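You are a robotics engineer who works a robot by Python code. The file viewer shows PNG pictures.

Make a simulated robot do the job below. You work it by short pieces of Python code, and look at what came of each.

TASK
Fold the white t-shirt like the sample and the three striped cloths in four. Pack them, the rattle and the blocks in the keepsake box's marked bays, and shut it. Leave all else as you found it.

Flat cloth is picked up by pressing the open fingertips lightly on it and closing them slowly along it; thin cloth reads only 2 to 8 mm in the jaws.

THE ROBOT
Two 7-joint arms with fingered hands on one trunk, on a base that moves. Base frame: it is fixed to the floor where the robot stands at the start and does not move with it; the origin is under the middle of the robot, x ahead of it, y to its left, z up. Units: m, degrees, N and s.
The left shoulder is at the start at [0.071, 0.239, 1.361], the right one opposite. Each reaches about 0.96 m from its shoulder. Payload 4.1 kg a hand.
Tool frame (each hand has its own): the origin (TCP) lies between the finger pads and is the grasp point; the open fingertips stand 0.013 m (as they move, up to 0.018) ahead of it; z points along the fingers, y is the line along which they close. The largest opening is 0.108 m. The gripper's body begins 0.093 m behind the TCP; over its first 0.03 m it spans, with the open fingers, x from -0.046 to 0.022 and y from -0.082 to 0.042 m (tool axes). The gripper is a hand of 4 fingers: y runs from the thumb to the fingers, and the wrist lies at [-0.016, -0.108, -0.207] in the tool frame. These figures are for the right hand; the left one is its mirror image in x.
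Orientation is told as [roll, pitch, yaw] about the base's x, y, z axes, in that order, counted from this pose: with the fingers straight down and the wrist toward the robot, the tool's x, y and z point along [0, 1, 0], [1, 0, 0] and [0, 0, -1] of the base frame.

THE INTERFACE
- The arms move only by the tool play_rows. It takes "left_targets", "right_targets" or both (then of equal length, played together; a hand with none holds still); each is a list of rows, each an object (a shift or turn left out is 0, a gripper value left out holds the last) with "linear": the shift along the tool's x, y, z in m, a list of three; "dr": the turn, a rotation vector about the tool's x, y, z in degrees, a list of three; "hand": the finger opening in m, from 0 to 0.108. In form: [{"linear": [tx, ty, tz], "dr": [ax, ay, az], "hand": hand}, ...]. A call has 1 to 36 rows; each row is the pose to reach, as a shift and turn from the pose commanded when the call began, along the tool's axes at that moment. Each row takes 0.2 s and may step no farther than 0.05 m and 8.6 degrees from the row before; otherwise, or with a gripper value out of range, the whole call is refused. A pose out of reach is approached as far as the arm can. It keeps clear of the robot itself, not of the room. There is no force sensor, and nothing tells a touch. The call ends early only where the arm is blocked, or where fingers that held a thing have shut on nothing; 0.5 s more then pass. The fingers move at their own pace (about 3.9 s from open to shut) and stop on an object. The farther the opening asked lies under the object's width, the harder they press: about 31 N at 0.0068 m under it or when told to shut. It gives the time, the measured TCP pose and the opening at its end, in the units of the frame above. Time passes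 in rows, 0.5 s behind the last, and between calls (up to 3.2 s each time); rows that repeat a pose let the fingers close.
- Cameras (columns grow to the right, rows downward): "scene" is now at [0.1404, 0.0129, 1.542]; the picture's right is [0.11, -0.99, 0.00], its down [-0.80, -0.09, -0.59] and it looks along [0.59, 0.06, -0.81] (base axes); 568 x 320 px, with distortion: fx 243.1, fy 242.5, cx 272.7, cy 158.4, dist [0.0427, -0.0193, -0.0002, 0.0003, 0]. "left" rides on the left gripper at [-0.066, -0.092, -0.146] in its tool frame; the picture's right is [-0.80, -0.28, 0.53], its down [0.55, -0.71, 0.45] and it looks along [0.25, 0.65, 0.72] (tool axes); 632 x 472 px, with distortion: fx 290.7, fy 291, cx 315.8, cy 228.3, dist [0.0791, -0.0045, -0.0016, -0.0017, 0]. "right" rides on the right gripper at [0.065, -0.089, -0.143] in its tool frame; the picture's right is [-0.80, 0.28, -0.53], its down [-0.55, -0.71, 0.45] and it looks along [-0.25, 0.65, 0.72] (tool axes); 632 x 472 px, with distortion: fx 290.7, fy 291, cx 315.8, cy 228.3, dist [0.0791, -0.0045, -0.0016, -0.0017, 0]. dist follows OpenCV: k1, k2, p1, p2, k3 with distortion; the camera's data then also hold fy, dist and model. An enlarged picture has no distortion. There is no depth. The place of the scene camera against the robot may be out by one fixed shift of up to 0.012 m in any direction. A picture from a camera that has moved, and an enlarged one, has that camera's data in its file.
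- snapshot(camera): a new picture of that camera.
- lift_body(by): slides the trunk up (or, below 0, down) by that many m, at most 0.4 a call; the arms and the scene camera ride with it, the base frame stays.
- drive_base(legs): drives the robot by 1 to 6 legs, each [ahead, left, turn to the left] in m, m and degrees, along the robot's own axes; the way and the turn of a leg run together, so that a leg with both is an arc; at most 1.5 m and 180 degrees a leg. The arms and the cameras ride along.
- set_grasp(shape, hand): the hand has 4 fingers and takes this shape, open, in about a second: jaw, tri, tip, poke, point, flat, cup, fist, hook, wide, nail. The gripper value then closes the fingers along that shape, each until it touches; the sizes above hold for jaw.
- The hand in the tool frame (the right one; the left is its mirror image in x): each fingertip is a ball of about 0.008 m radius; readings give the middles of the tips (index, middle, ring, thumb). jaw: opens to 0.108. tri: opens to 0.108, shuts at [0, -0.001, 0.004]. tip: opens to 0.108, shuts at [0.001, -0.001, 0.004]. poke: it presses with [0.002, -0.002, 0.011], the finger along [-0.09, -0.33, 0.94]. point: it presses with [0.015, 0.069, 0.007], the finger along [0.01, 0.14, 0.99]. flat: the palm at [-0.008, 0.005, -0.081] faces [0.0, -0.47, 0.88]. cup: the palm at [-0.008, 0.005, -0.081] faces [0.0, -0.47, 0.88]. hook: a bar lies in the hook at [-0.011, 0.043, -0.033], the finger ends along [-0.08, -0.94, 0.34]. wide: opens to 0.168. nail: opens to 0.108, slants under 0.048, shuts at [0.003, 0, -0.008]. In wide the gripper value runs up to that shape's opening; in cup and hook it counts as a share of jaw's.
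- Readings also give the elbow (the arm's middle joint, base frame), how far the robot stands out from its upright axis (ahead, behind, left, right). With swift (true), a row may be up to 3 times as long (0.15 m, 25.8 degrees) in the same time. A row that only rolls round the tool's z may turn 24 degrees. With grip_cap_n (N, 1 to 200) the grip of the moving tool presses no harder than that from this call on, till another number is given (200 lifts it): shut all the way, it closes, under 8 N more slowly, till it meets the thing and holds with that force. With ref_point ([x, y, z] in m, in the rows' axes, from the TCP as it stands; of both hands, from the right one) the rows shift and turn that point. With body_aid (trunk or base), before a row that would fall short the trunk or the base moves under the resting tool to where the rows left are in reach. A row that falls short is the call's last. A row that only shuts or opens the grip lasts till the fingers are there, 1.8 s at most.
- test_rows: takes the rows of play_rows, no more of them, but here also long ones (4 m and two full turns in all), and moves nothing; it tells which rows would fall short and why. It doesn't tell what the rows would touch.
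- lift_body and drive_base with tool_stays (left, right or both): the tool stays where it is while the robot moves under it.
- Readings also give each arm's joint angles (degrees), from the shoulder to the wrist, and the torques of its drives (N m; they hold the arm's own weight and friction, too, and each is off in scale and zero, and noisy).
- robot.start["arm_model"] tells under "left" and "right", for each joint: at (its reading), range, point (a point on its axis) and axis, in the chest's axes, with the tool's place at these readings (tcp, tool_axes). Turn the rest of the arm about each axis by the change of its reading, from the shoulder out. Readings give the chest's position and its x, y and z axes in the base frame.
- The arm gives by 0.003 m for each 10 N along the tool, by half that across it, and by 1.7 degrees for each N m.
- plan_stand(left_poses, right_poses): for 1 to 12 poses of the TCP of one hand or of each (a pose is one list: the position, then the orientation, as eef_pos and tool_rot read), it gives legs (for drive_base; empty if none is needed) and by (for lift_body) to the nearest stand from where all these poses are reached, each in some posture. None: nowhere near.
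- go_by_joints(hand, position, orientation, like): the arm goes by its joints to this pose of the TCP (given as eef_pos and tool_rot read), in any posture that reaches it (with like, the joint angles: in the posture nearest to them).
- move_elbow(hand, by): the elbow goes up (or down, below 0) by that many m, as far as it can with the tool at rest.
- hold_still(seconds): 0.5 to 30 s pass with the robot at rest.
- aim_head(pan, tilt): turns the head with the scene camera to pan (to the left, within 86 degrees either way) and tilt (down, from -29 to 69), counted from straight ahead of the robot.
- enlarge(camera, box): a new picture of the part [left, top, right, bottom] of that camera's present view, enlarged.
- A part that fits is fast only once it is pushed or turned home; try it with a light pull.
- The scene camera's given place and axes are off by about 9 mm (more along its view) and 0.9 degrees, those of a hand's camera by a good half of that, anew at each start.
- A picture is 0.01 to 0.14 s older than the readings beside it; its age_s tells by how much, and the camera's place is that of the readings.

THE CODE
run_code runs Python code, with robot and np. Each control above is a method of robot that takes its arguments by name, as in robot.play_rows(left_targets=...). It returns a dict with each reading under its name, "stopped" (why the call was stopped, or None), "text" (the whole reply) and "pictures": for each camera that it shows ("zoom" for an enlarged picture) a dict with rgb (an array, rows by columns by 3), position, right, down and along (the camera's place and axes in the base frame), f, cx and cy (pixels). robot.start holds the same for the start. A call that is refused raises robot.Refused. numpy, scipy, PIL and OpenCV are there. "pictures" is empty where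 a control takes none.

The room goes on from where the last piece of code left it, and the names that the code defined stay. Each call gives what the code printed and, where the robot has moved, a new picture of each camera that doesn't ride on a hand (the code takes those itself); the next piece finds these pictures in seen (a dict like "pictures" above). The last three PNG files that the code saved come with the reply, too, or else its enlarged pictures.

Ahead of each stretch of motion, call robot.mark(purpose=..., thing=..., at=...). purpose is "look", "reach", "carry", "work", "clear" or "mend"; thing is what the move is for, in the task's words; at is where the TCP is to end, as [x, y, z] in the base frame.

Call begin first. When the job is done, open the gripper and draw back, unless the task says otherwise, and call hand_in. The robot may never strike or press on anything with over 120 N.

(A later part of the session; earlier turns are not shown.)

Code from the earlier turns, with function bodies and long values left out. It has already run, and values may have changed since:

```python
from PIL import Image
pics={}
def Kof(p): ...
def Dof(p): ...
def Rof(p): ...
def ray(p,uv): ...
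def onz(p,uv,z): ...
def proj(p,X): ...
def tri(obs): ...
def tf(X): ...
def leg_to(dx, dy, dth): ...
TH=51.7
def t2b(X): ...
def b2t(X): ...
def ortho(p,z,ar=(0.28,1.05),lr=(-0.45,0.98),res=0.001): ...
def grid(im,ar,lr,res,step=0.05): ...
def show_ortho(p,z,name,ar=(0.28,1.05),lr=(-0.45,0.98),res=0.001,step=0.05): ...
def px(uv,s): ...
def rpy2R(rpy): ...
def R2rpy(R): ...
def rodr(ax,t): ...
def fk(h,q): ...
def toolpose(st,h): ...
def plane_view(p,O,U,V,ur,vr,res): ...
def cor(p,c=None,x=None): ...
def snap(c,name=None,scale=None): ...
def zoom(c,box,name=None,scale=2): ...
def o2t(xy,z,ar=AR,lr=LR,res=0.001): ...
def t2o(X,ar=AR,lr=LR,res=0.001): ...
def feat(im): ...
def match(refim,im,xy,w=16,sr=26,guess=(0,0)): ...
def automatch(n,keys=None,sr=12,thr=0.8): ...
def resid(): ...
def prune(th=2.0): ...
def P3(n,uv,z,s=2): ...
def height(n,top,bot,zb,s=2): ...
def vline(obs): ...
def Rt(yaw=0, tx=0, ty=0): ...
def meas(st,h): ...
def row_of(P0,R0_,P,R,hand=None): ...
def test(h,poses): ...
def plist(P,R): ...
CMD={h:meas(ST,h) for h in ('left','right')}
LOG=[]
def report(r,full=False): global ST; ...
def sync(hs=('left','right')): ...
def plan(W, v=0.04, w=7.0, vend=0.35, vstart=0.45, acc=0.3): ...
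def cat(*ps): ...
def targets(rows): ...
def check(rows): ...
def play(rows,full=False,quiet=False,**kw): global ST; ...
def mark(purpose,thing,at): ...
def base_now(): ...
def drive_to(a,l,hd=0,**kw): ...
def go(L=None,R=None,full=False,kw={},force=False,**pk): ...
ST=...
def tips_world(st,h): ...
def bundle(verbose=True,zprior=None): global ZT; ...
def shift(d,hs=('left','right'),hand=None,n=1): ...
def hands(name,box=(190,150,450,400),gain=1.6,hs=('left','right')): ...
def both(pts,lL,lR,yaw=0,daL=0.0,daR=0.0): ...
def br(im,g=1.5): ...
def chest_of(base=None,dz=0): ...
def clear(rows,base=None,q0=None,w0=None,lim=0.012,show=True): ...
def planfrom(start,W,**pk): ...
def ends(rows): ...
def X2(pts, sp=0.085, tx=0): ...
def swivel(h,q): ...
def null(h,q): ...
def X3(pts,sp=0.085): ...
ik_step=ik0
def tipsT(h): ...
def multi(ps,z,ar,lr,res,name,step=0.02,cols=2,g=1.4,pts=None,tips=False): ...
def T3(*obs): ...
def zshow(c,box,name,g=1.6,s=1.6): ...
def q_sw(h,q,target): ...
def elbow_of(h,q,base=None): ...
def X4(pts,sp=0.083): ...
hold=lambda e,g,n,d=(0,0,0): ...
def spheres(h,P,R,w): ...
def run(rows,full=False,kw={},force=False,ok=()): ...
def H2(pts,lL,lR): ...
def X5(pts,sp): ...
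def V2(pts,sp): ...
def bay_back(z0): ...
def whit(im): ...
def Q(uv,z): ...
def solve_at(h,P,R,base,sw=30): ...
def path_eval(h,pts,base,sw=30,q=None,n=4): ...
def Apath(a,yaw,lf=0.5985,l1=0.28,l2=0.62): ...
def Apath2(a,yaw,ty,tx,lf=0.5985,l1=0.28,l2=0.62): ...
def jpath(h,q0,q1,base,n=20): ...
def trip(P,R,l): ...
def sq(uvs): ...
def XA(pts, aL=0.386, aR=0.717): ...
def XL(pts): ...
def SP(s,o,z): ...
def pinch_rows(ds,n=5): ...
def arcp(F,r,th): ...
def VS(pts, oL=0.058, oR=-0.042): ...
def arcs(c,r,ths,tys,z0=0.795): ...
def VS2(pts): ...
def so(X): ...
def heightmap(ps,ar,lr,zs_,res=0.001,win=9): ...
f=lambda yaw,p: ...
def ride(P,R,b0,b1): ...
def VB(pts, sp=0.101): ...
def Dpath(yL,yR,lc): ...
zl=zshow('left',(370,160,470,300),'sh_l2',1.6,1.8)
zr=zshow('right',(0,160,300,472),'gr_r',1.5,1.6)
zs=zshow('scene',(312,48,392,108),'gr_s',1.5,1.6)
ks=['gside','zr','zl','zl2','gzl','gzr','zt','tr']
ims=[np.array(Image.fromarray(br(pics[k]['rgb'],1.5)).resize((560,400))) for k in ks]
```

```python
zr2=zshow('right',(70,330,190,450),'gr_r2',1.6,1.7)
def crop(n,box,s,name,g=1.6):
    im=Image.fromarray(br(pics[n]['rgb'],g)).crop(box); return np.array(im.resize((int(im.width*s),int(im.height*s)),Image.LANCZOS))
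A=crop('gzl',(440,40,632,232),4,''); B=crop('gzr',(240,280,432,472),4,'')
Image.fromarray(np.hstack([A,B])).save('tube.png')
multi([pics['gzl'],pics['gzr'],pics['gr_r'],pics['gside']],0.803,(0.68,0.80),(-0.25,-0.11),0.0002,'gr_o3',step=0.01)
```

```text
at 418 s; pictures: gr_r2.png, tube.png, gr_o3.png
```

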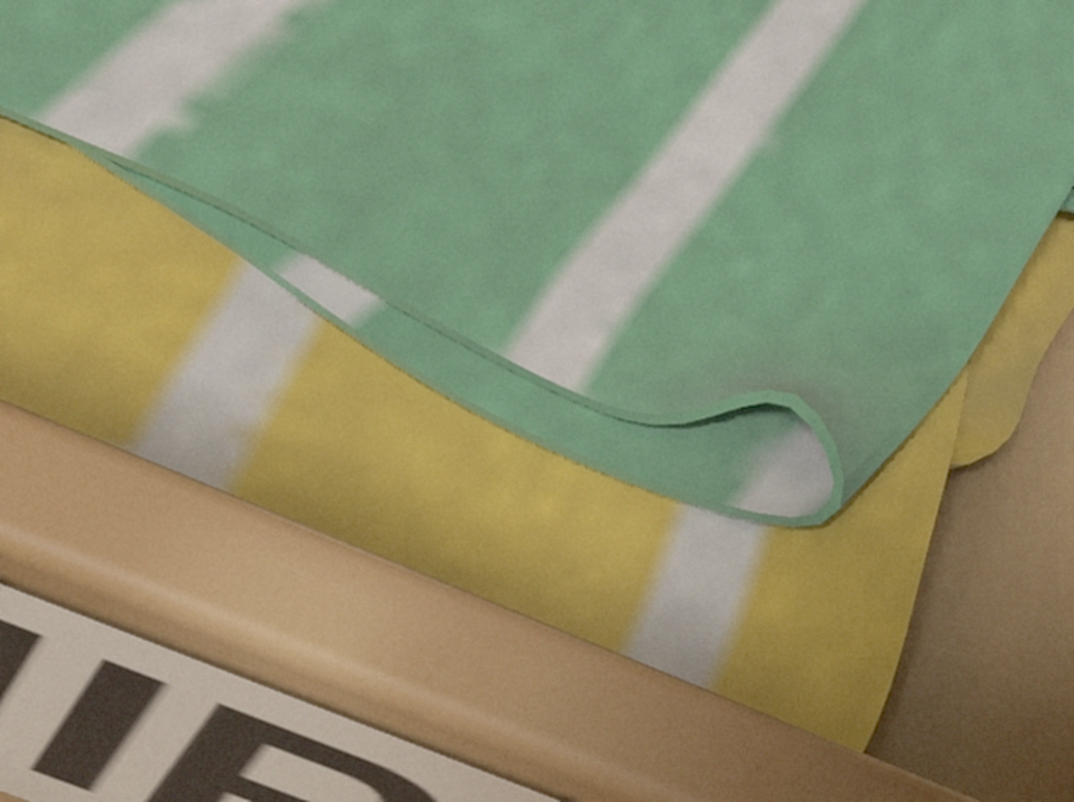

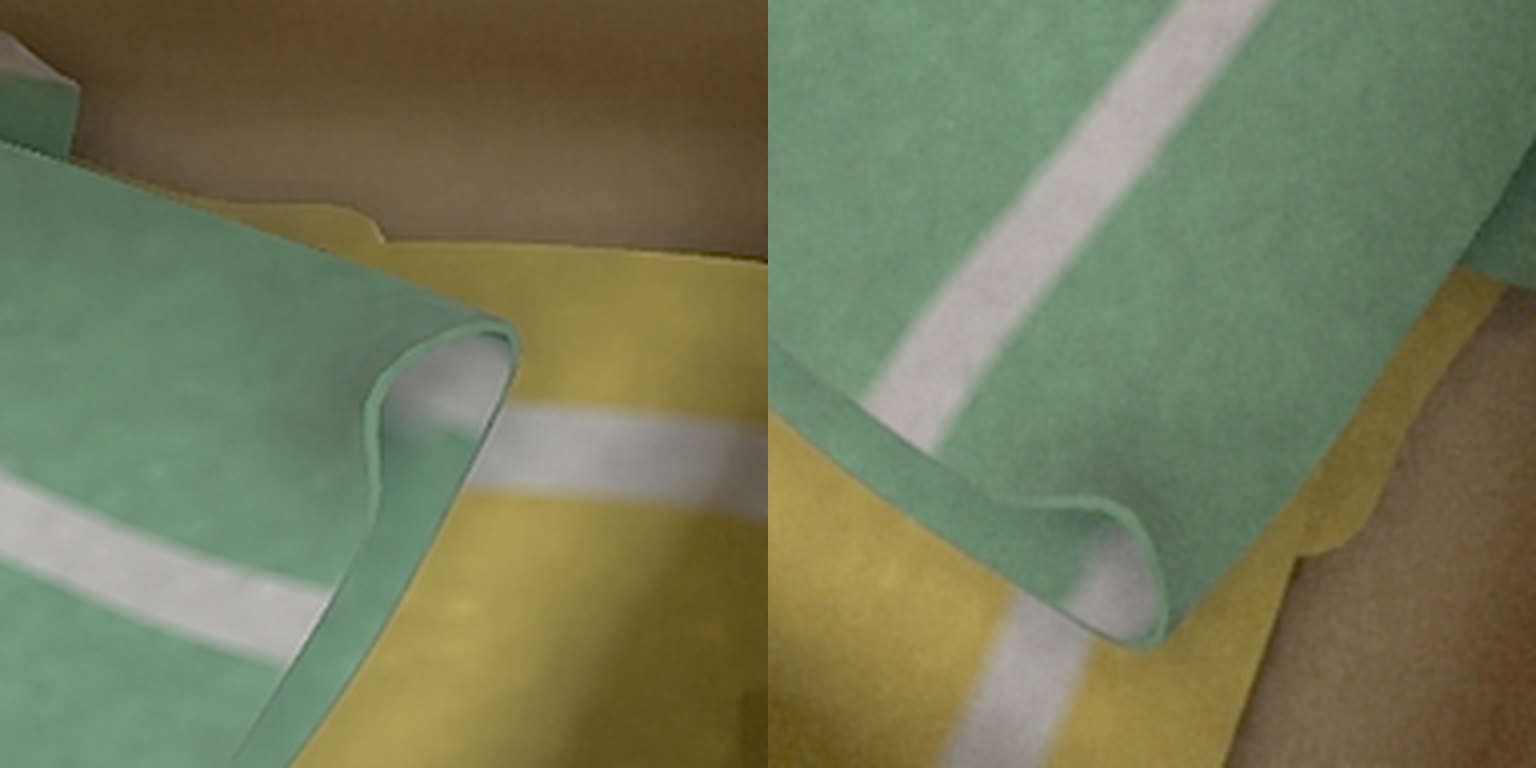

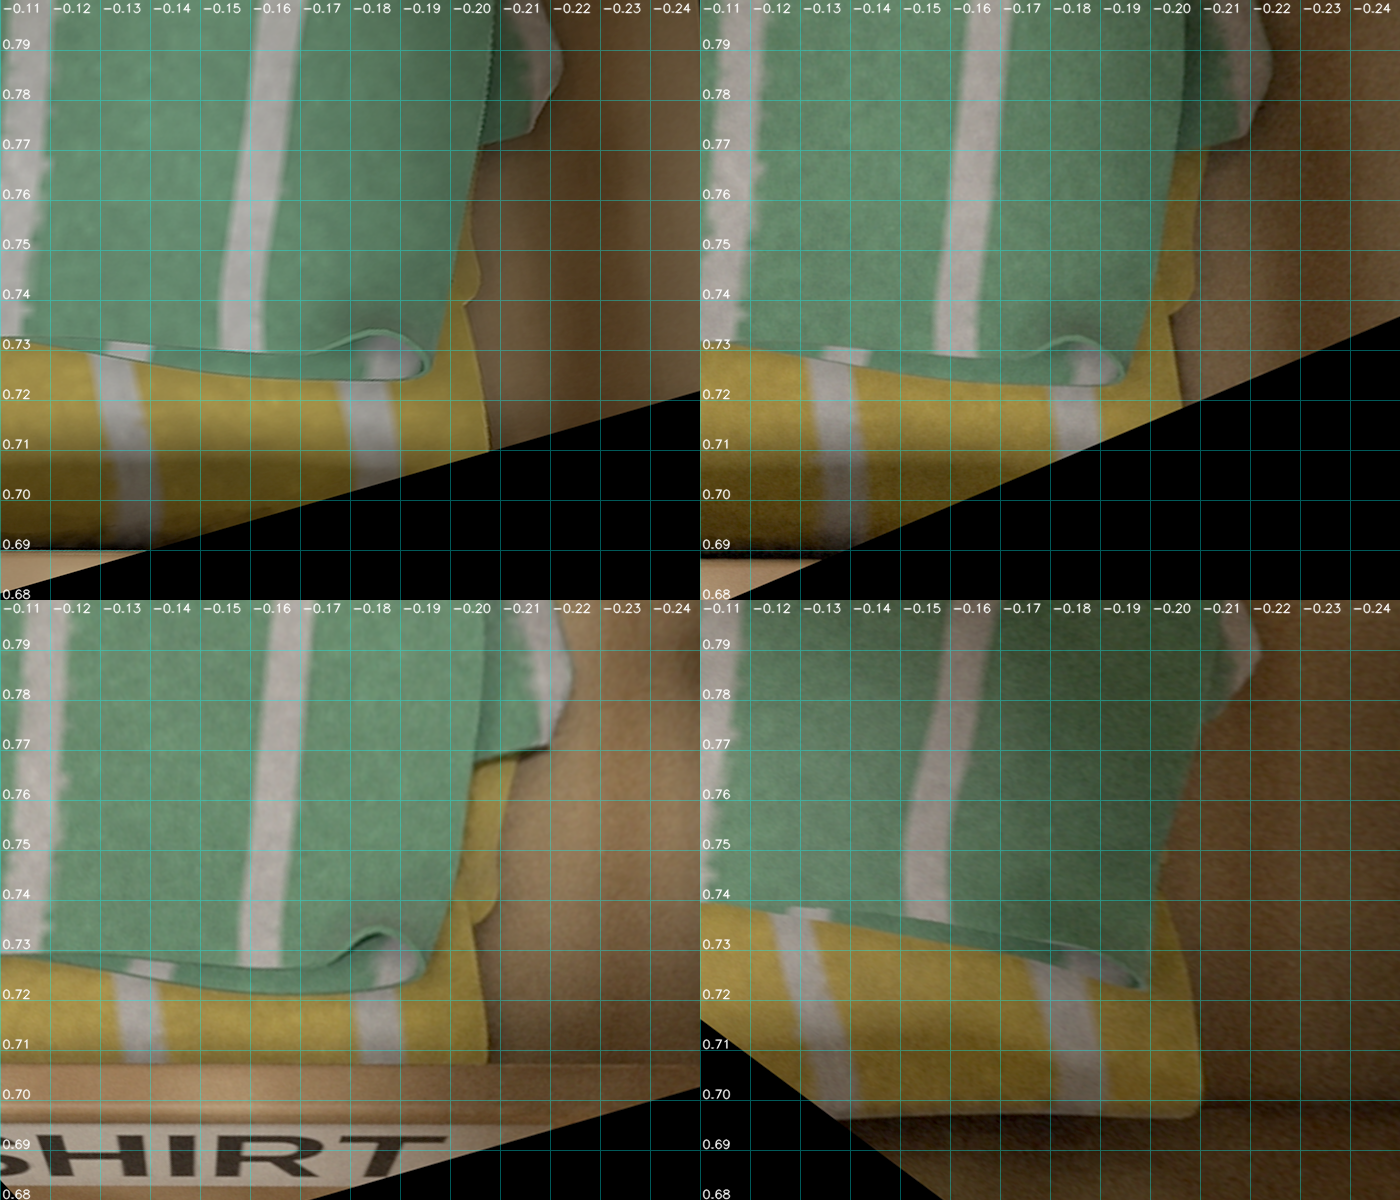

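```python
def desc(r,h):
    P,R=meas(r,h); y=R[:,1]; yaw=np.degrees(np.arctan2(y[1],y[0]))
    return f"{h[0].upper()} {P[0]:.3f} {P[1]:.3f} {P[2]:.3f} yaw {yaw:4.0f} z {np.round(R[:,2],2)} w {r[h+'_grip_width']:.3f}"
for i,r in enumerate(LOG[:75]):
    b=r['robot x, y, heading']
    print(i,f"{r['clock']:.0f}",np.round(b2t([b[0],b[1],0])[:2],2),round(b[2]-TH),round(r['chest position'][2],2),desc(r,'left'),'|',desc(r,'right'))
```

```text
90 z [-0.01 -0.26 -0.97] w 0.000
19 77 [0.21 0.22] 0 1.36 L 0.564 0.219 0.866 yaw  -95 z [ 0.14 -0.01 -0.99] w 0.035 | R 0.559 0.074 0.865 yaw   85 z [ 0.13 -0.01 -0.99] w 0.037
20 79 [0.21 0.22] 0 1.36 L 0.572 0.192 0.793 yaw -100 z [-0. -0. -1.] w 0.034 | R 0.520 0.081 0.792 yaw   88 z [ 0.  0. -1.] w 0.043
21 85 [0.21 0.22] 0 1.36 L 0.578 0.309 0.921 yaw  -65 z [-0.  0. -1.] w 0.000 | R 0.569 0.080 0.920 yaw   60 z [-0.  0. -1.] w 0.000
22 88 [0.21 0.22] 0 1.36 L 0.699 0.334 1.061 yaw  -30 z [ 0.15 -0.09 -0.99] w 0.000 | R 0.699 0.100 1.060 yaw   30 z [ 0.15  0.09 -0.99] w 0.000
23 99 [0.21 0.22] 0 1.36 L 0.472 0.364 0.802 yaw  -78 z [ 0. -0. -1.] w 0.027 | R 0.473 0.127 0.801 yaw   78 z [-0.01 -0.   -1.  ] w 0.037
24 101 [0.21 0.22] 0 1.36 L 0.499 0.409 0.877 yaw  -80 z [-0. -0. -1.] w 0.035 | R 0.499 0.059 0.886 yaw   70 z [-0.    0.01 -1.  ] w 0.037
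25 106 [0.21 0.22] 0 1.36 L 0.524 0.343 0.793 yaw  -35 z [ 0.01 -0.   -1.  ] w 0.060 | R 0.522 0.060 0.793 yaw    8 z [ 0.  0. -1.] w 0.060
26 110 [0.21 0.22] 0 1.36 L 0.473 0.215 0.793 yaw  -84 z [ 0. -0. -1.] w 0.032 | R 0.658 0.245 0.793 yaw   93 z [-0.  0. -1.] w 0.032
27 116 [0.21 0.22] 0 1.36 L 0.502 0.234 0.976 yaw  -90 z [-0.   -0.09 -1.  ] w 0.000 | R 0.699 0.234 0.975 yaw   90 z [-0.   -0.14 -0.99] w 0.000
28 122 [0.21 0.22] 0 1.36 L 0.484 0.354 0.802 yaw  -90 z [ 0.   -0.34 -0.94] w 0.000 | R 0.680 0.355 0.802 yaw   90 z [-0.   -0.34 -0.94] w 0.000
29 126 [0.21 0.22] 0 1.36 L 0.580 0.348 0.821 yaw  -17 z [ 0. -0. -1.] w 0.035 | R 0.579 0.221 0.820 yaw   17 z [ 0.  0. -1.] w 0.037
30 127 [0.21 0.22] 0 1.36 L 0.581 0.348 0.794 yaw  -17 z [ 0.01 -0.   -1.  ] w 0.035 | R 0.583 0.223 0.794 yaw   17 z [ 0.01  0.   -1.  ] w 0.037
31 130 [0.21 0.22] 0 1.36 L 0.581 0.347 0.795 yaw  -17 z [ 0. -0. -1.] w 0.000 | R 0.583 0.224 0.795 yaw   17 z [ 0.01  0.   -1.  ] w 0.000
32 132 [0.21 0.22] 0 1.36 L 0.604 0.332 0.936 yaw  -20 z [ 0. -0. -1.] w 0.000 | R 0.604 0.206 0.936 yaw   14 z [-0.  0. -1.] w 0.000
33 136 [0.21 0.22] 0 1.36 L 0.604 0.331 0.936 yaw  -20 z [ 0. -0. -1.] w 0.000 | R 0.605 0.206 0.936 yaw   14 z [-0.  0. -1.] w 0.000
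34 142 [0.21 0.22] 0 1.36 L 0.734 -0.064 0.810 yaw  -38 z [-0.06  0.05 -1.  ] w 0.000 | R 0.735 -0.188 0.809 yaw   -4 z [-0.08  0.01 -1.  ] w 0.000
35 145 [0.21 0.22] 0 1.36 L 0.862 -0.060 0.911 yaw  -38 z [ 0.24 -0.19 -0.95] w 0.000 | R 0.862 -0.185 0.911 yaw   -4 z [ 0.3  -0.02 -0.95] w 0.000
36 151 [0.21 0.22] 0 1.36 L 0.731 0.018 0.929 yaw  -38 z [-0.  0. -1.] w 0.031 | R 0.730 -0.119 0.928 yaw   -1 z [-0. -0. -1.] w 0.028
37 154 [0.21 0.22] 0 1.36 L 0.775 -0.062 0.802 yaw  -44 z [ 0. -0. -1.] w 0.030 | R 0.777 -0.198 0.804 yaw    0 z [-0.  0. -1.] w 0.028
38 156 [0.21 0.22] 0 1.36 L 0.775 0.030 0.920 yaw  -44 z [ 0.  0. -1.] w 0.035 | R 0.770 -0.110 0.925 yaw    5 z [ 0. -0. -1.] w 0.031
39 159 [0.21 0.22] 0 1.36 L 0.758 0.223 0.793 yaw  -90 z [-0. -0. -1.] w 0.035 | R 0.731 0.010 0.913 yaw   20 z [-0. -0. -1.] w 0.031
40 164 [0.21 0.22] 0 1.36 L 0.488 0.212 0.794 yaw  -90 z [-0.   -0.01 -1.  ] w 0.034 | R 0.693 0.204 0.831 yaw   88 z [ 0. -0. -1.] w 0.031
41 165 [0.21 0.22] 0 1.36 L 0.487 0.212 0.793 yaw  -90 z [-0. -0. -1.] w 0.034 | R 0.693 0.192 0.793 yaw   87 z [ 0.  0. -1.] w 0.032
42 168 [0.21 0.22] 0 1.36 L 0.488 0.211 0.794 yaw  -90 z [ 0. -0. -1.] w 0.000 | R 0.692 0.193 0.793 yaw   87 z [-0.  0. -1.] w 0.000
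43 174 [0.21 0.22] 0 1.36 L 0.483 0.356 0.801 yaw  -90 z [ 0.   -0.29 -0.96] w 0.000 | R 0.683 0.355 0.802 yaw   90 z [-0.   -0.29 -0.96] w 0.000
44 176 [0.21 0.22] 0 1.36 L 0.480 0.384 0.803 yaw  -90 z [-0.   -0.37 -0.93] w 0.000 | R 0.679 0.381 0.809 yaw   90 z [-0.    0.03 -1.  ] w 0.000
45 183 [0.21 0.22] 0 1.36 L 0.488 0.113 0.802 yaw  -90 z [-0.   -0.05 -1.  ] w 0.000 | R 0.686 0.110 0.803 yaw   90 z [-0.   -0.05 -1.  ] w 0.000
46 189 [0.21 0.22] 0 1.36 L 0.589 0.245 0.820 yaw  -20 z [-0.  0. -1.] w 0.036 | R 0.587 0.125 0.820 yaw   19 z [ 0.   -0.01 -1.  ] w 0.035
47 190 [0.21 0.22] 0 1.36 L 0.595 0.244 0.794 yaw  -20 z [ 0.  0. -1.] w 0.036 | R 0.596 0.124 0.794 yaw   20 z [ 0.   -0.01 -1.  ] w 0.036
48 192 [0.21 0.22] 0 1.36 L 0.595 0.242 0.795 yaw  -20 z [ 0. -0. -1.] w 0.000 | R 0.596 0.125 0.794 yaw   19 z [ 0. -0. -1.] w 0.000
49 195 [0.21 0.22] 0 1.36 L 0.615 0.235 0.940 yaw  -26 z [-0. -0. -1.] w 0.000 | R 0.614 0.115 0.941 yaw   14 z [-0.    0.01 -1.  ] w 0.000
50 200 [0.21 0.22] 0 1.36 L 0.685 -0.067 0.936 yaw  -42 z [-0.04  0.03 -1.  ] w 0.000 | R 0.686 -0.186 0.937 yaw   -4 z [-0.05  0.01 -1.  ] w 0.000
51 203 [0.21 0.22] 0 1.36 L 0.814 -0.067 0.859 yaw  -35 z [ 0.04 -0.03 -1.  ] w 0.000 | R 0.814 -0.186 0.860 yaw    3 z [ 0.05  0.01 -1.  ] w 0.000
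52 205 [0.21 0.22] 0 1.36 L 0.815 -0.068 0.845 yaw  -31 z [ 0.09 -0.06 -0.99] w 0.000 | R 0.816 -0.185 0.845 yaw    7 z [ 0.1   0.01 -0.99] w 0.000
53 208 [0.21 0.22] 0 1.36 L 0.794 -0.052 0.924 yaw  -33 z [ 0.07 -0.05 -1.  ] w 0.034 | R 0.795 -0.177 0.926 yaw    5 z [ 0.09  0.01 -1.  ] w 0.035
54 210 [0.23 0.34] 0 1.36 L 0.821 0.076 0.924 yaw  -33 z [ 0.07 -0.05 -1.  ] w 0.034 | R 0.821 -0.049 0.926 yaw    5 z [ 0.09  0.01 -1.  ] w 0.035
55 214 [0.23 0.34] 0 1.36 L 0.610 0.770 0.950 yaw  -25 z [ 0.16 -0.07 -0.98] w 0.034 | R 0.821 -0.048 0.926 yaw    5 z [ 0.09  0.01 -1.  ] w 0.035
56 218 [0.23 0.34] 0 1.36 L 0.610 0.771 0.949 yaw  -25 z [ 0.16 -0.08 -0.98] w 0.034 | R 0.775 0.426 0.806 yaw   36 z [-0.12  0.16 -0.98] w 0.051
57 220 [0.23 0.34] 0 1.36 L 0.610 0.771 0.949 yaw  -25 z [ 0.16 -0.08 -0.98] w 0.034 | R 0.775 0.426 0.807 yaw   36 z [-0.12  0.16 -0.98] w 0.034
58 226 [0.23 0.34] 0 1.36 L 0.610 0.770 0.950 yaw  -25 z [ 0.16 -0.07 -0.98] w 0.034 | R 0.918 -0.219 0.875 yaw  -90 z [ 0.21 -0.   -0.98] w 0.034
59 227 [0.23 0.34] 0 1.36 L 0.610 0.770 0.950 yaw  -25 z [ 0.16 -0.07 -0.98] w 0.034 | R 0.920 -0.220 0.815 yaw  -90 z [ 0.21 -0.   -0.98] w 0.034
60 228 [0.23 0.34] 0 1.36 L 0.610 0.770 0.950 yaw  -25 z [ 0.16 -0.07 -0.98] w 0.034 | R 0.920 -0.220 0.815 yaw  -90 z [ 0.21 -0.   -0.98] w 0.045
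61 234 [0.23 0.34] 0 1.36 L 0.610 0.771 0.949 yaw  -25 z [ 0.16 -0.08 -0.98] w 0.034 | R 0.852 0.428 0.806 yaw    8 z [-0.03  0.2  -0.98] w 0.051
62 235 [0.23 0.34] 0 1.36 L 0.610 0.771 0.949 yaw  -25 z [ 0.16 -0.08 -0.98] w 0.034 | R 0.852 0.428 0.806 yaw    8 z [-0.03  0.2  -0.98] w 0.032
63 240 [0.23 0.34] 0 1.36 L 0.610 0.770 0.950 yaw  -25 z [ 0.16 -0.07 -0.98] w 0.034 | R 0.919 -0.155 0.815 yaw  -90 z [ 0.21 -0.01 -0.98] w 0.033
64 242 [0.23 0.34] 0 1.36 L 0.610 0.770 0.950 yaw  -25 z [ 0.16 -0.07 -0.98] w 0.034 | R 0.919 -0.155 0.815 yaw  -90 z [ 0.21 -0.01 -0.98] w 0.043
65 247 [0.23 0.34] 0 1.36 L 0.610 0.771 0.950 yaw  -25 z [ 0.16 -0.08 -0.98] w 0.034 | R 0.775 0.593 0.806 yaw    1 z [-0.    0.21 -0.98] w 0.051
66 249 [0.23 0.34] 0 1.36 L 0.610 0.771 0.950 yaw  -25 z [ 0.16 -0.08 -0.98] w 0.034 | R 0.775 0.593 0.806 yaw    1 z [-0.    0.21 -0.98] w 0.033
67 254 [0.23 0.34] 0 1.36 L 0.610 0.770 0.950 yaw  -25 z [ 0.16 -0.07 -0.98] w 0.034 | R 0.920 -0.094 0.815 yaw  -90 z [ 0.21 -0.   -0.98] w 0.035
68 255 [0.23 0.34] 0 1.36 L 0.610 0.770 0.950 yaw  -25 z [ 0.16 -0.07 -0.98] w 0.034 | R 0.920 -0.093 0.814 yaw  -90 z [ 0.21 -0.   -0.98] w 0.037
69 260 [0.23 0.34] 0 1.36 L 0.610 0.771 0.950 yaw  -25 z [ 0.16 -0.08 -0.98] w 0.034 | R 0.755 0.499 0.831 yaw   14 z [-0.   -0.01 -1.  ] w 0.054
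70 262 [0.23 0.34] 0 1.36 L 0.610 0.771 0.950 yaw  -25 z [ 0.16 -0.08 -0.98] w 0.034 | R 0.755 0.499 0.831 yaw   14 z [-0.   -0.01 -1.  ] w 0.034
71 267 [0.23 0.34] 0 1.36 L 0.610 0.770 0.950 yaw  -25 z [ 0.16 -0.07 -0.98] w 0.034 | R 0.897 -0.048 0.899 yaw  -52 z [ 0. -0. -1.] w 0.033
72 268 [0.23 0.34] 0 1.36 L 0.610 0.770 0.950 yaw  -25 z [ 0.16 -0.07 -0.98] w 0.034 | R 0.897 -0.048 0.839 yaw  -52 z [ 0. -0. -1.] w 0.034
73 270 [0.23 0.34] 0 1.36 L 0.610 0.770 0.950 yaw  -25 z [ 0.16 -0.07 -0.98] w 0.034 | R 0.898 -0.049 0.840 yaw  -52 z [ 0.  0. -1.] w 0.043
74 275 [0.23 0.34] 0 1.36 L 0.674 0.529 0.905 yaw -105 z [ 0.  0. -1.] w 0.035 | R 0.859 0.160 0.913 yaw   50 z [ 0. -0. -1.] w 0.036
at 418 s; pictures: none, as the robot has not moved
```

```python
ks=['za','zb','zc','z0','h0l','h0r','gl','gr','z9']
for k in ks: print(k, pics[k]['rgb'].shape, np.round(b2t(cor(pics[k])['position']),3))
ims=[np.array(Image.fromarray(br(pics[k]['rgb'],1.5)).resize((560,400))) for k in ks]
Image.fromarray(np.vstack([np.hstack(ims[i:i+3]+[ims[0]*0]*(3-len(ims[i:i+3]))) for i in range(0,len(ims),3)])).save('old.png')
import glob,os
print(sorted(glob.glob('*.png'),key=os.path.getmtime))
```

```text
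za (319, 568, 3) [0.334 0.209 1.531]
zb (472, 632, 3) [ 0.58  -0.057  1.083]
zc (472, 632, 3) [ 0.595 -0.12   1.098]
z0 (319, 568, 3) [0.335 0.207 1.531]
h0l (472, 632, 3) [ 0.41  -0.046  0.989]
h0r (472, 632, 3) [ 0.408 -0.109  1.003]
gl (472, 632, 3) [ 0.673 -0.049  1.059]
gr (472, 632, 3) [ 0.674 -0.127  1.072]
z9 (319, 568, 3) [0.335 0.211 1.531]
['left.png', 'right.png', 's1.png', 'z.png', 's2.png', 'z_sample.png', 'z_toys.png', 'z_shirt.png', 'l1.png', 'r1.png', 'z_brush.png', 'o_s2.png', 'o_l1.png', 'o_r1.png', 'z_box1.png', 'z_box2.png', 'z_hand.png', 'ref.png', 'l3.png', 'r3.png', 's3.png', 'zl_sample.png', 'zs_sample.png', 'o_sample.png', 'l5.png', 'r5.png', 's5.png', 'tips.png', 'l6.png', 'r6.png', 'h1.png', 'l7.png', 'r7.png', 'z7.png', 'h2.png', 'z8.png', 'h3.png', 'h4.png', 'z9.png', 'h5.png', 'l9.png', 'r9.png', 'm2.png', 'za.png', 'm1.png', 'zb.png', 'zc.png', 'z0.png', 'smp.png', 'smp2.png', 'zt.png', 'rat.png', 'gside.png', 's0.png', 'zl.png', 'sl.png', 'zl2.png', 'zr.png', 'pl.png', 'pr.png', 'ps.png', 'zs.png', 'h0.png', 'zs2.png', 'fl.png', 'fr.png', 'm0.png', 'h_a.png', 's_b.png', 'h_b.png', 's_c.png', 'sh_l.png', 'sh_s.png', 'sh_o.png', 'sh_l2.png', 'sh_s2.png', 'gr_r.png', 'gr_s.png', 'gr_o.png', 'gr_o2.png', 'gr_r2.png', 'tube.png', 'gr_o3.png', 'old.png']
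at 418 s; pictures: old.png
```

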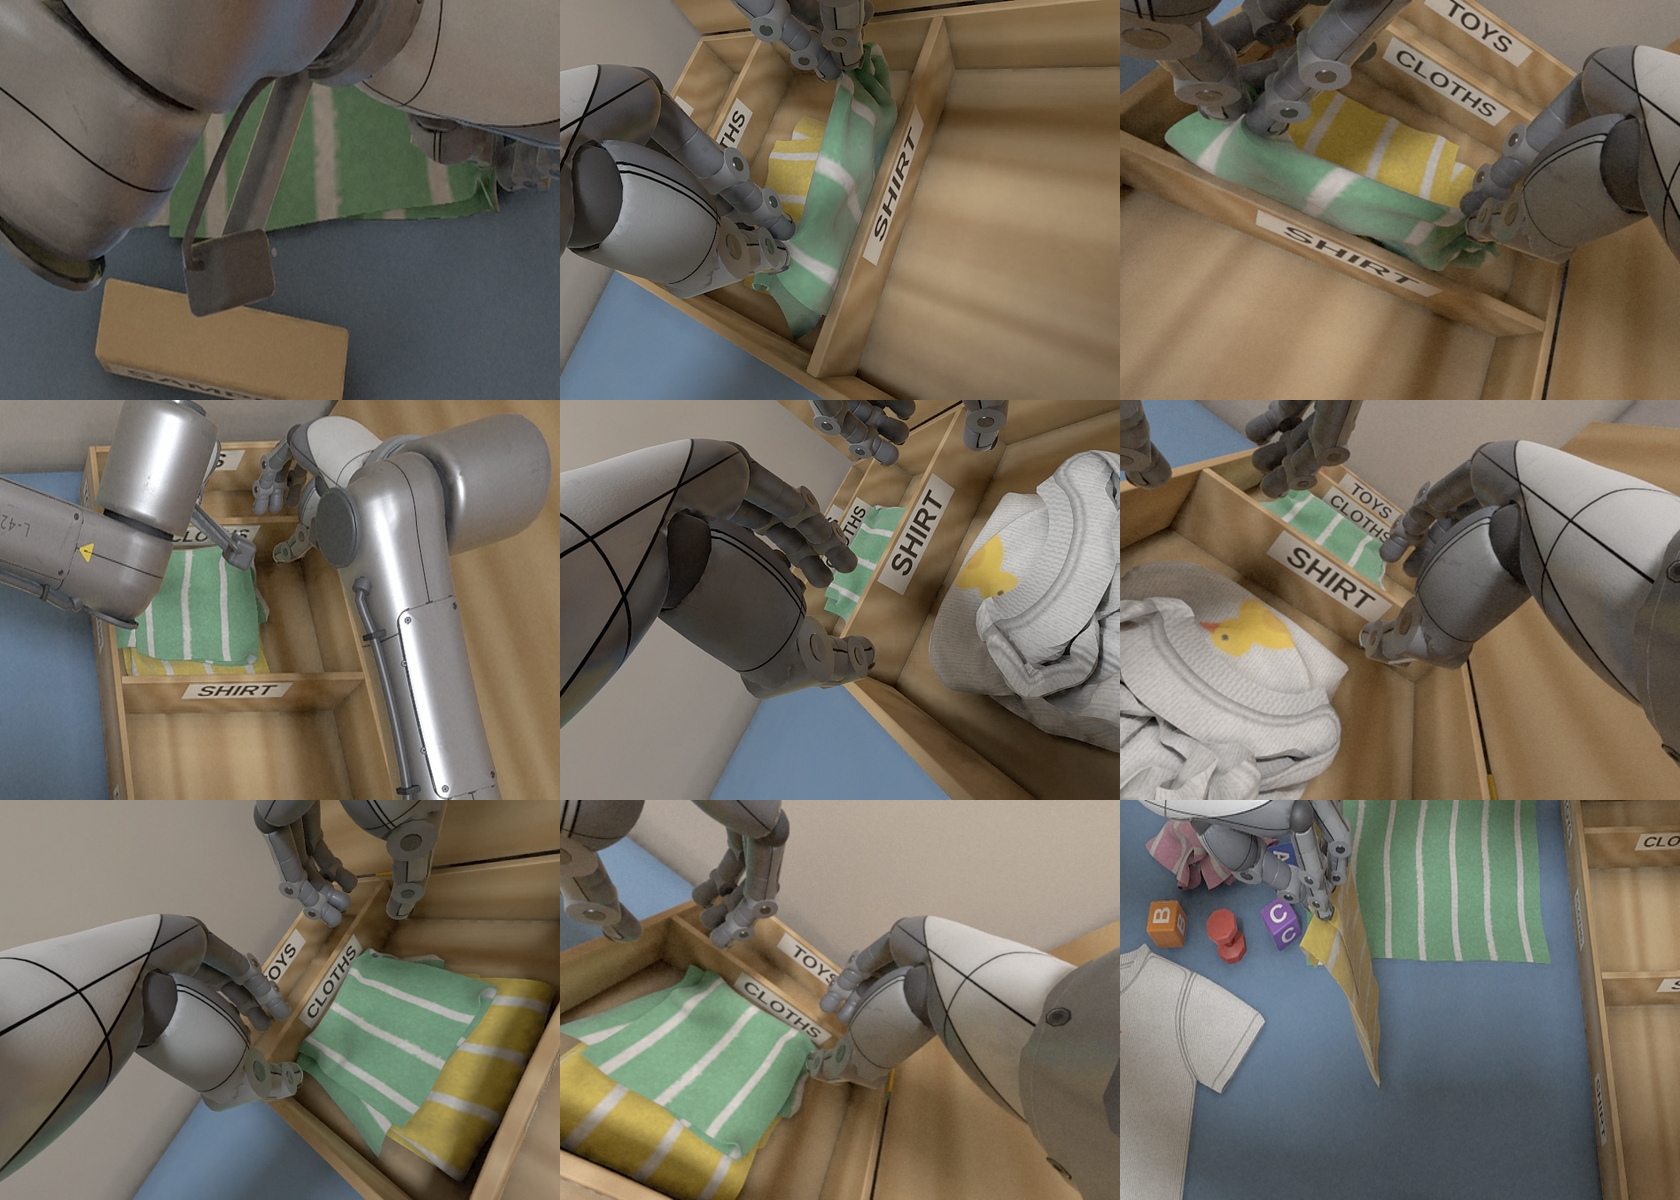

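```python
multi([pics['zb'],pics['zc'],pics['gl'],pics['gr']],0.792,(0.67,0.88),(-0.28,0.02),0.0004,'y_o',step=0.02)
```

```text
at 418 s; pictures: y_o.png
```

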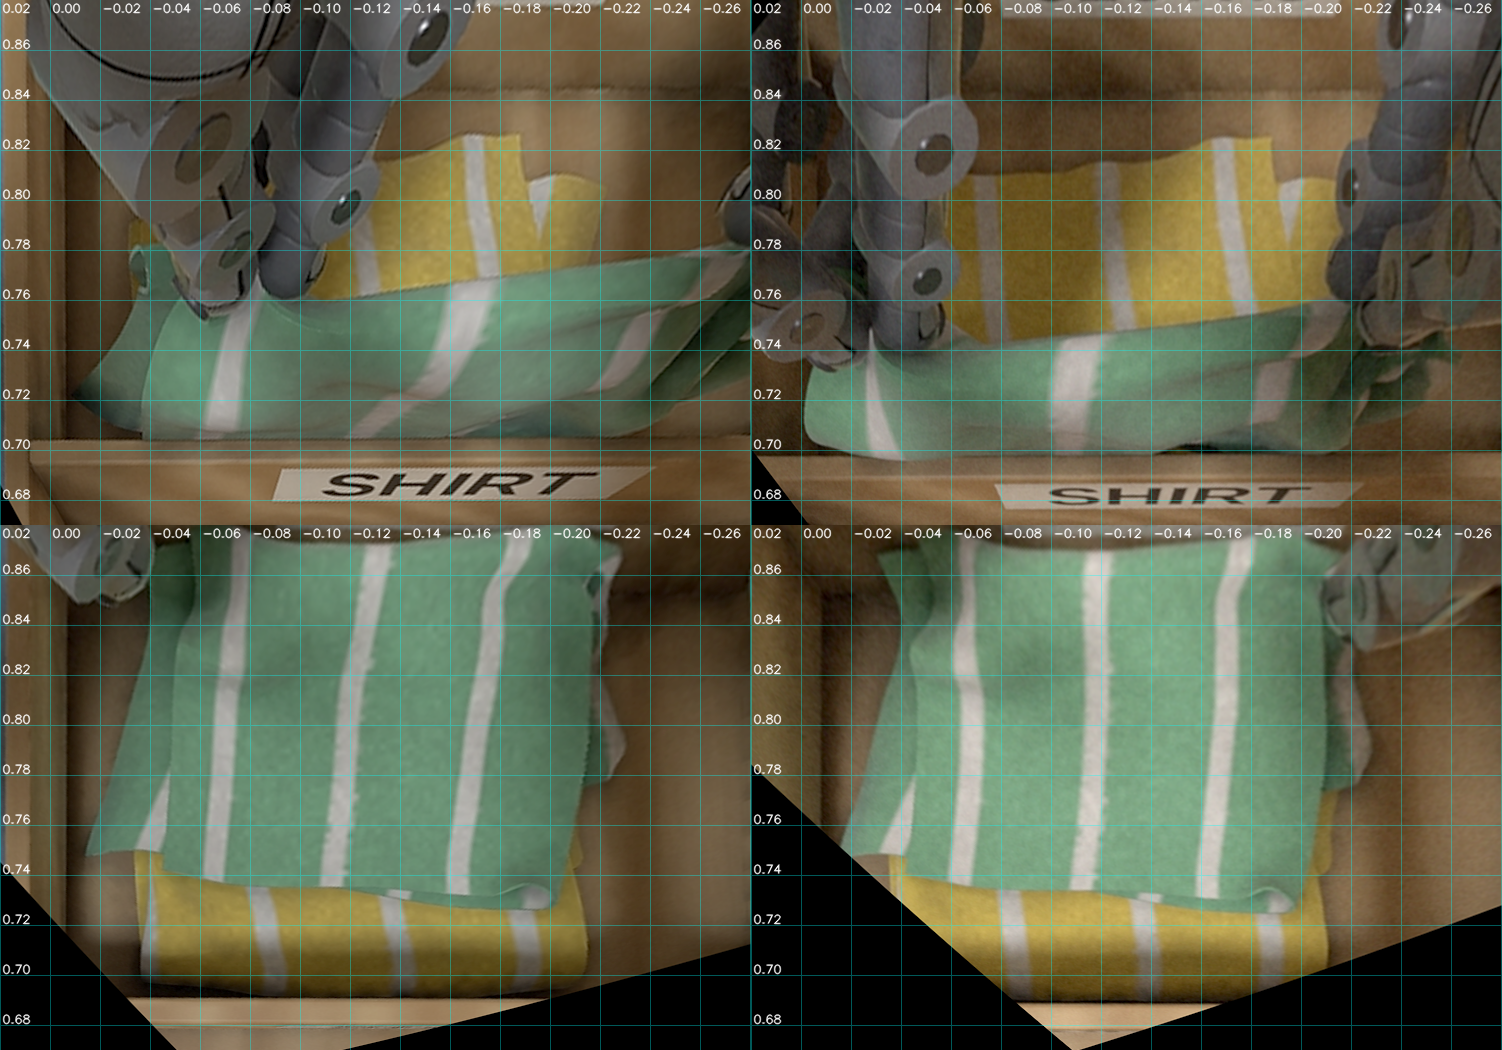

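```python
B0=(0.115,0.274,-11.5); B1=(0.21,0.22,0)
# option: hands go first to poses that the drive then carries to the working places
PR,RR=ride(np.array([0.815,-0.115,0.90]),Rt(-90),B1,B0)
PL,RL=ride(np.array([0.56,0.40,0.93]),Rt(-50),B1,B0)
print(PR,PL)
rows=plan({'left':[(PL,RL,0.036)],'right':[(PR,RR,0.034)]})
print(check(rows)); q=clear(rows)
```

```text
[ 0.6411 -0.1749  0.9   ] [0.4939 0.3806 0.93  ]
(17, ['every row is in reach'])
left ik worst [ 0.044  4.856 13.   ] q end [  65.   77. -124.  142.  -14.  -40.   82.] elbow end [0.5  0.77 1.31] l range [0.4  0.77]
right ik worst [ 0.    0.03 16.  ] q end [  28.    0.   -1.   85.  -38. -113.   83.] elbow end [ 0.35 -0.    0.97] l range [-0.21 -0.  ]
close: {}
at 418 s; pictures: scene
```

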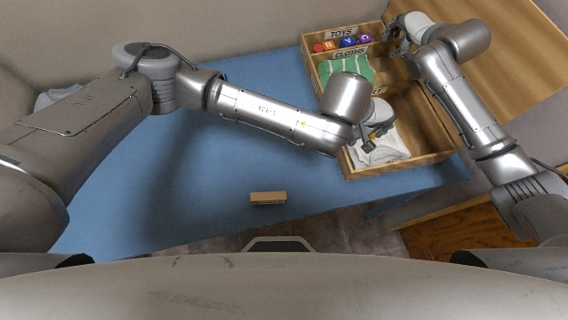

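```python
print([ (j['range']) for j in robot.start['arm_model']['left']['joints']] if 'joints' in robot.start['arm_model']['left'] else robot.start['arm_model']['left'])
print(ST['left_joint angles'],ST['right_joint angles'],swivel('left',np.array(ST['left_joint angles'])),swivel('right',np.array(ST['right_joint angles'])))
for i in (28,29,33,34,45,46,49,50,51): print(i,np.round(LOG[i]['left_joint angles']),np.round(LOG[i]['right_joint angles']),np.round(b2t(LOG[i]['left_elbow']),2),np.round(b2t(LOG[i]['right_elbow']),2))
```

```text
{'at': [2.11, 69.07, 21.94, 134.81, 67.22, -92.0, 34.81], 'range': [[-66.0, 170.0], [-23.0, 147.0], [-147.0, 147.0], [2.0, 144.0], [-164.0, 164.0], [-115.0, 115.0], [-172.0, 172.0]], 'point': [[0.0678, 0.1626, 0.0008], [0.0686, 0.2362, 0.001], [0.0712, 0.3436, -0.0398], [0.1064, 0.5979, -0.1227], [0.1941, 0.5612, -0.067], [0.3659, 0.4863, 0.0727], [0.3991, 0.4864, 0.0289]], 'axis': [[0.0005, -0.9547, -0.2977], [0.9993, -0.0109, 0.0368], [-0.0233, -0.9347, 0.3546], [0.4016, -0.3336, -0.8529], [-0.6331, 0.5718, -0.5217], [-0.4547, -0.8202, -0.3472], [-0.604, -0.0025, 0.797]], 'slides': [False, False, False, False, False, False, False], 'tcp': [0.4747, 0.4707, -0.134], 'tool_axes': [[-0.0003, 1.0, 0.0029], [1.0, 0.0003, 0.0028], [0.0028, 0.0029, -1.0]]}
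[65.4, 11.1, -89.3, 107.0, 30.3, -60.5, 57.0] [19.5, 38.1, -18.8, 97.3, 25.7, -44.6, 19.7] 74.21541025433065 42.99605029362444
28 [ 27.  61. -99. 113.   7.   7.  14.] [ 45.   5. -75.  80.  47. -67.  -9.] [0.41 0.77 1.18] [0.56 0.01 1.09]
29 [  6.  42. -70. 122. -14. -65.  66.] [ -4.  12. -60. 112. -23. -71.  45.] [0.33 0.69 1.06] [ 0.26 -0.08  0.98]
33 [ 16.  44. -68. 138.  -2. -82.  61.] [  2.   9. -56. 127. -18. -93.  40.] [0.39 0.69 1.08] [ 0.31 -0.06  0.98]
34 [  62.  -10. -100.   57.   32.  -46.   72.] [ -1.  29. -11. 101.  18. -63.  21.] [0.58 0.31 1.16] [ 0.3  -0.2   1.02]
45 [  49.   23. -112.  109.    6.  -35.   45.] [ 23.  35. -51. 103.  61. -62. -41.] [0.57 0.54 1.12] [ 0.45 -0.21  1.07]
46 [ 28.  34. -92. 116. -11. -74.  84.] [-14.  14. -43. 119. -13. -65.  24.] [0.46 0.63 1.07] [ 0.2  -0.1   0.99]
49 [ 39.  37. -87. 133.   3. -84.  77.] [ -5.  13. -42. 135. -11. -89.  27.] [0.52 0.63 1.12] [ 0.27 -0.09  0.98]
50 [ 66.  -1. -90.  86.  29. -65.  71.] [ -5.  26.   1. 125.  19. -84.  16.] [0.62 0.35 1.19] [ 0.27 -0.19  1.01]
51 [ 66.  -8. -98.  53.  29. -41.  74.] [  7.  25.  -3.  97.  22. -62.   6.] [0.6  0.31 1.18] [ 0.36 -0.18  1.02]
at 418 s; pictures: none, as the robot has not moved
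```

```python
B0c=(0.115,0.274,-11.5,1.299); B1c=(0.21,0.22,0,1.359)
PLw=np.array([0.66,0.43,0.95]); RLw=Rt(-25)
PL,RL=ride(PLw,RLw,B1,B0); PL=PL-[0,0,0.06]
for sw in (35,45,55):
    qL=solve_at('left',PL,RL,B0c,sw); jp=jpath('left',ST['left_joint angles'],qL,B0c,9)
    print(sw,np.round(qL)); print(np.round([p[0] for p in jp],3).tolist()); print(np.round([p[2][3] for p in jp],2).tolist())
# right
pts=[((0.815,-0.115,0.90),Rt(-90)),((0.829,-0.112,0.8025),Rt(-90)),((0.80,-0.12,0.99),Rt(-90)),((0.80,0.05,1.0),Rt(0)),((0.80,0.22,0.95),Rt(90)),((0.62,0.22,0.80),Rt(90))]
for cz in (1.299,1.36,1.42):
  for sw in (10,30,50):
    print(cz,sw,path_eval('right',pts,(0.21,0.22,0,cz),sw))
```

```text
35 [ -2.  30. -25. 136.  18. -82.  16.]
[[0.49, -0.037, 0.918], [0.497, -0.024, 0.933], [0.514, 0.0, 0.943], [0.539, 0.037, 0.947], [0.566, 0.086, 0.942], [0.589, 0.148, 0.932], [0.604, 0.221, 0.917], [0.607, 0.303, 0.902], [0.598, 0.39, 0.89]]
[[0.58, 0.4, 1.14], [0.56, 0.43, 1.1], [0.54, 0.47, 1.06], [0.51, 0.5, 1.03], [0.47, 0.54, 1.0], [0.43, 0.57, 0.98], [0.38, 0.6, 0.96], [0.33, 0.64, 0.96], [0.28, 0.67, 0.96]]
45 [  1.  39. -32. 136.  19. -77.  26.]
[[0.49, -0.037, 0.918], [0.502, -0.017, 0.927], [0.523, 0.013, 0.932], [0.547, 0.054, 0.932], [0.57, 0.105, 0.926], [0.59, 0.166, 0.916], [0.602, 0.236, 0.905], [0.605, 0.312, 0.895], [0.598, 0.39, 0.89]]
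[[0.58, 0.4, 1.14], [0.57, 0.44, 1.1], [0.55, 0.48, 1.07], [0.52, 0.52, 1.04], [0.48, 0.56, 1.01], [0.44, 0.6, 0.99], [0.4, 0.64, 0.99], [0.35, 0.68, 0.98], [0.31, 0.71, 0.99]]
55 [  4.  46. -38. 136.  18. -72.  34.]
[[0.49, -0.037, 0.918], [0.508, -0.011, 0.923], [0.53, 0.024, 0.924], [0.554, 0.068, 0.92], [0.575, 0.121, 0.913], [0.592, 0.182, 0.905], [0.602, 0.249, 0.896], [0.603, 0.319, 0.891], [0.598, 0.39, 0.89]]
[[0.58, 0.4, 1.14], [0.57, 0.44, 1.11], [0.55, 0.49, 1.07], [0.53, 0.53, 1.05], [0.49, 0.58, 1.03], [0.46, 0.62, 1.01], [0.42, 0.67, 1.01], [0.38, 0.71, 1.01], [0.33, 0.74, 1.02]]
1.299 10 {'err': np.float64(2.4), 'marg': 2, 'dmax': np.float64(0.6), 'dmin': np.float64(0.42), 'el': [0.01, 0.07], 'trunk': np.float64(0.23), 'q': [2, -4, -26, 113, 30, -98, -55]}
1.299 30 {'err': np.float64(2.4), 'marg': 2, 'dmax': np.float64(0.6), 'dmin': np.float64(0.42), 'el': [0.01, 0.07], 'trunk': np.float64(0.23), 'q': [2, -4, -26, 113, 30, -98, -55]}
1.299 50 {'err': np.float64(2.4), 'marg': 2, 'dmax': np.float64(0.6), 'dmin': np.float64(0.42), 'el': [0.01, 0.07], 'trunk': np.float64(0.23), 'q': [2, -4, -26, 113, 30, -98, -55]}
1.36 10 {'err': np.float64(8.3), 'marg': 2, 'dmax': np.float64(0.63), 'dmin': np.float64(0.44), 'el': [-0.08, 0.01], 'trunk': np.float64(0.32), 'q': [8, 13, -41, 107, 41, -76, -44]}
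1.36 30 {'err': np.float64(8.3), 'marg': 2, 'dmax': np.float64(0.63), 'dmin': np.float64(0.44), 'el': [-0.08, 0.01], 'trunk': np.float64(0.32), 'q': [8, 13, -41, 107, 41, -76, -44]}
1.36 50 {'err': np.float64(8.3), 'marg': 2, 'dmax': np.float64(0.63), 'dmin': np.float64(0.44), 'el': [-0.08, 0.01], 'trunk': np.float64(0.32), 'q': [8, 13, -41, 107, 41, -76, -44]}
1.42 10 {'err': np.float64(5.0), 'marg': 2, 'dmax': np.float64(0.67), 'dmin': np.float64(0.46), 'el': [-0.15, -0.03], 'trunk': np.float64(0.36), 'q': [18, 24, -61, 98, 47, -53, -34]}
1.42 30 {'err': np.float64(33.6), 'marg': 2, 'dmax': np.float64(0.67), 'dmin': np.float64(0.46), 'el': [-0.2, -0.08], 'trunk': np.float64(0.42), 'q': [29, 30, -76, 99, 48, -41, -22]}
1.42 50 {'err': np.float64(31.1), 'marg': 2, 'dmax': np.float64(0.67), 'dmin': np.float64(0.46), 'el': [-0.26, -0.01], 'trunk': np.float64(0.44), 'q': [46, 33, -102, 97, 38, -22, 6]}
at 418 s; pictures: none, as the robot has not moved
```

```python
def sim_stay(h,q,P,R,b0,b1,n=12):
    out=[]
    for t in np.linspace(0,1,n):
        b=np.array(b0)+(np.array(b1)-b0)*t; cp,cR=chest_of(tuple(b))
        q,ep,er,J=ik_step(h,q,cR.T@(P-cp),cR.T@R); out.append(cp+cR@J[3])
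    return q,np.round(out,2)
qR=np.array(ST['right_joint angles'])
q1,el=sim_stay('right',qR,CMD['right'][0]+[0,0,0.06],CMD['right'][1],(0.115,0.274,-11.5,1.359),B1c); print(np.round(q1),el[::3].tolist())
for yaw in (-90,-80):
    W={'right':[((0.815,-0.125,0.89),Rt(yaw),0.034),((0.828,-0.115,0.85),Rt(yaw)),((0.829,-0.115,0.8025),Rt(yaw))]}
    r1=planfrom({'right':(CMD['right'][0]+[0,0,0.06],CMD['right'][1])},W)
    q2=clear(r1,base=B1c,q0={'right':q1})
    W={'right':[((0.822,-0.13,0.87),Rt(yaw)),((0.79,-0.125,0.97),Rt(yaw+15)),((0.78,0.03,1.0),Rt(0)),((0.80,0.20,0.96),Rt(80)),((0.79,0.22,0.90),Rt(yaw+180)),((0.62,0.22,0.80),Rt(yaw+180))]}
    r2=planfrom(ends(r1),W); clear(r2,base=B1c,q0=q2,w0=0)
```

```text
[ -9.  41.  -5. 121.  16. -48.  28.] [[0.25, -0.22, 1.08], [0.25, -0.24, 1.07], [0.25, -0.25, 1.07], [0.25, -0.26, 1.07]]
right ik worst [ 0.     0.002 13.   ] q end [ 26.   0.  -2.  61. -34. -92. 100.] elbow end [ 0.48 -0.    1.03] l range [-0.26 -0.  ]
close: {('right', 'div1'): (0.001, 17, 5)}
right ik worst [0.    0.001 3.   ] q end [  9.  16. -44. 107.  42. -74. -41.] elbow end [ 0.37 -0.1   0.99] l range [-0.1  -0.01]
close: {('right', 'div1'): (0.004, 0, 4)}
right ik worst [ 0.     0.002 12.   ] q end [ 23.   3.  -6.  66. -31. -89.  93.] elbow end [ 0.46 -0.02  1.02] l range [-0.26 -0.02]
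close: {('right', 'div1'): (-0.005, 16, 5)}
right ik worst [0.    0.001 4.   ] q end [ 14.  18. -46. 105.  50. -75. -48.] elbow end [ 0.4  -0.11  1.  ] l range [-0.11 -0.02]
close: {('right', 'div1'): (0.001, 0, 4)}
at 418 s; pictures: none, as the robot has not moved
```

```python
B0c=(0.115,0.274,-11.5,1.359)
PLw=np.array([0.66,0.43,0.93]); PL,RL=ride(PLw,RLw,B1,B0)
mark('clear','white t-shirt',PL)
r=robot.lift_body(by=0.06)
for k in ('left','right'): CMD[k]=meas(r,k)
report(r)
qL=solve_at('left',PL,RL,None,42); jp=jpath('left',ST['left_joint angles'],qL,None,9)
print(np.round(qL),np.round([p[0] for p in jp],3).tolist())
zl=zshow('left',(230,120,490,380),'sh_l3',1.5,1.6)
pl=plist(PL,RL)
r=robot.go_by_joints(hand='left',position=pl[:3],orientation=pl[3:],like=[float(x) for x in qL])
CMD['left']=(PL,RL); report(r)
zs=zshow('scene',(310,50,450,180),'sh_s3',1.5,1.8)
multi([zl,zs],0.805,(0.41,0.69),(-0.3,0.0),0.0005,'sh_o',step=0.02)
```

```text
L [ 0.4907 -0.0407  0.975 ] err mm [0. 0. 0.] deg [0. 0. 0.] w 0.0557 elbow [0.58 0.4  1.2 ]
R [ 0.7595 -0.2098  0.9899] err mm [0. 0. 0.] deg [0. 0. 0.] w 0.0327 elbow [ 0.24 -0.22  1.08]
base [0.115 0.274] -11.5 chest z 1.3585 out [0.78, 0.29, 0.31, 0.54] t 418.9
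[ -2.  35. -29. 134.  18. -75.  20.] [[0.488, -0.043, 0.975], [0.498, -0.027, 0.986], [0.518, 0.0, 0.991], [0.543, 0.039, 0.99], [0.569, 0.09, 0.982], [0.59, 0.153, 0.969], [0.603, 0.225, 0.954], [0.606, 0.306, 0.94], [0.598, 0.39, 0.93]]
L [0.5983 0.3898 0.9301] err mm [ 0.4 -0.3  0.1] deg [-0.1  0.1 -0.2] w 0.0557 elbow [0.29 0.69 1.03]
R [ 0.7596 -0.2093  0.9904] err mm [0.2 0.4 0.5] deg [0. 0. 0.] w 0.0327 elbow [ 0.24 -0.22  1.08]
base [0.115 0.274] -11.5 chest z 1.359 out [0.78, 0.29, 0.52, 0.54] t 422.2
at 422 s; pictures: scene, sh_l3.png, sh_s3.png, sh_o.png
```

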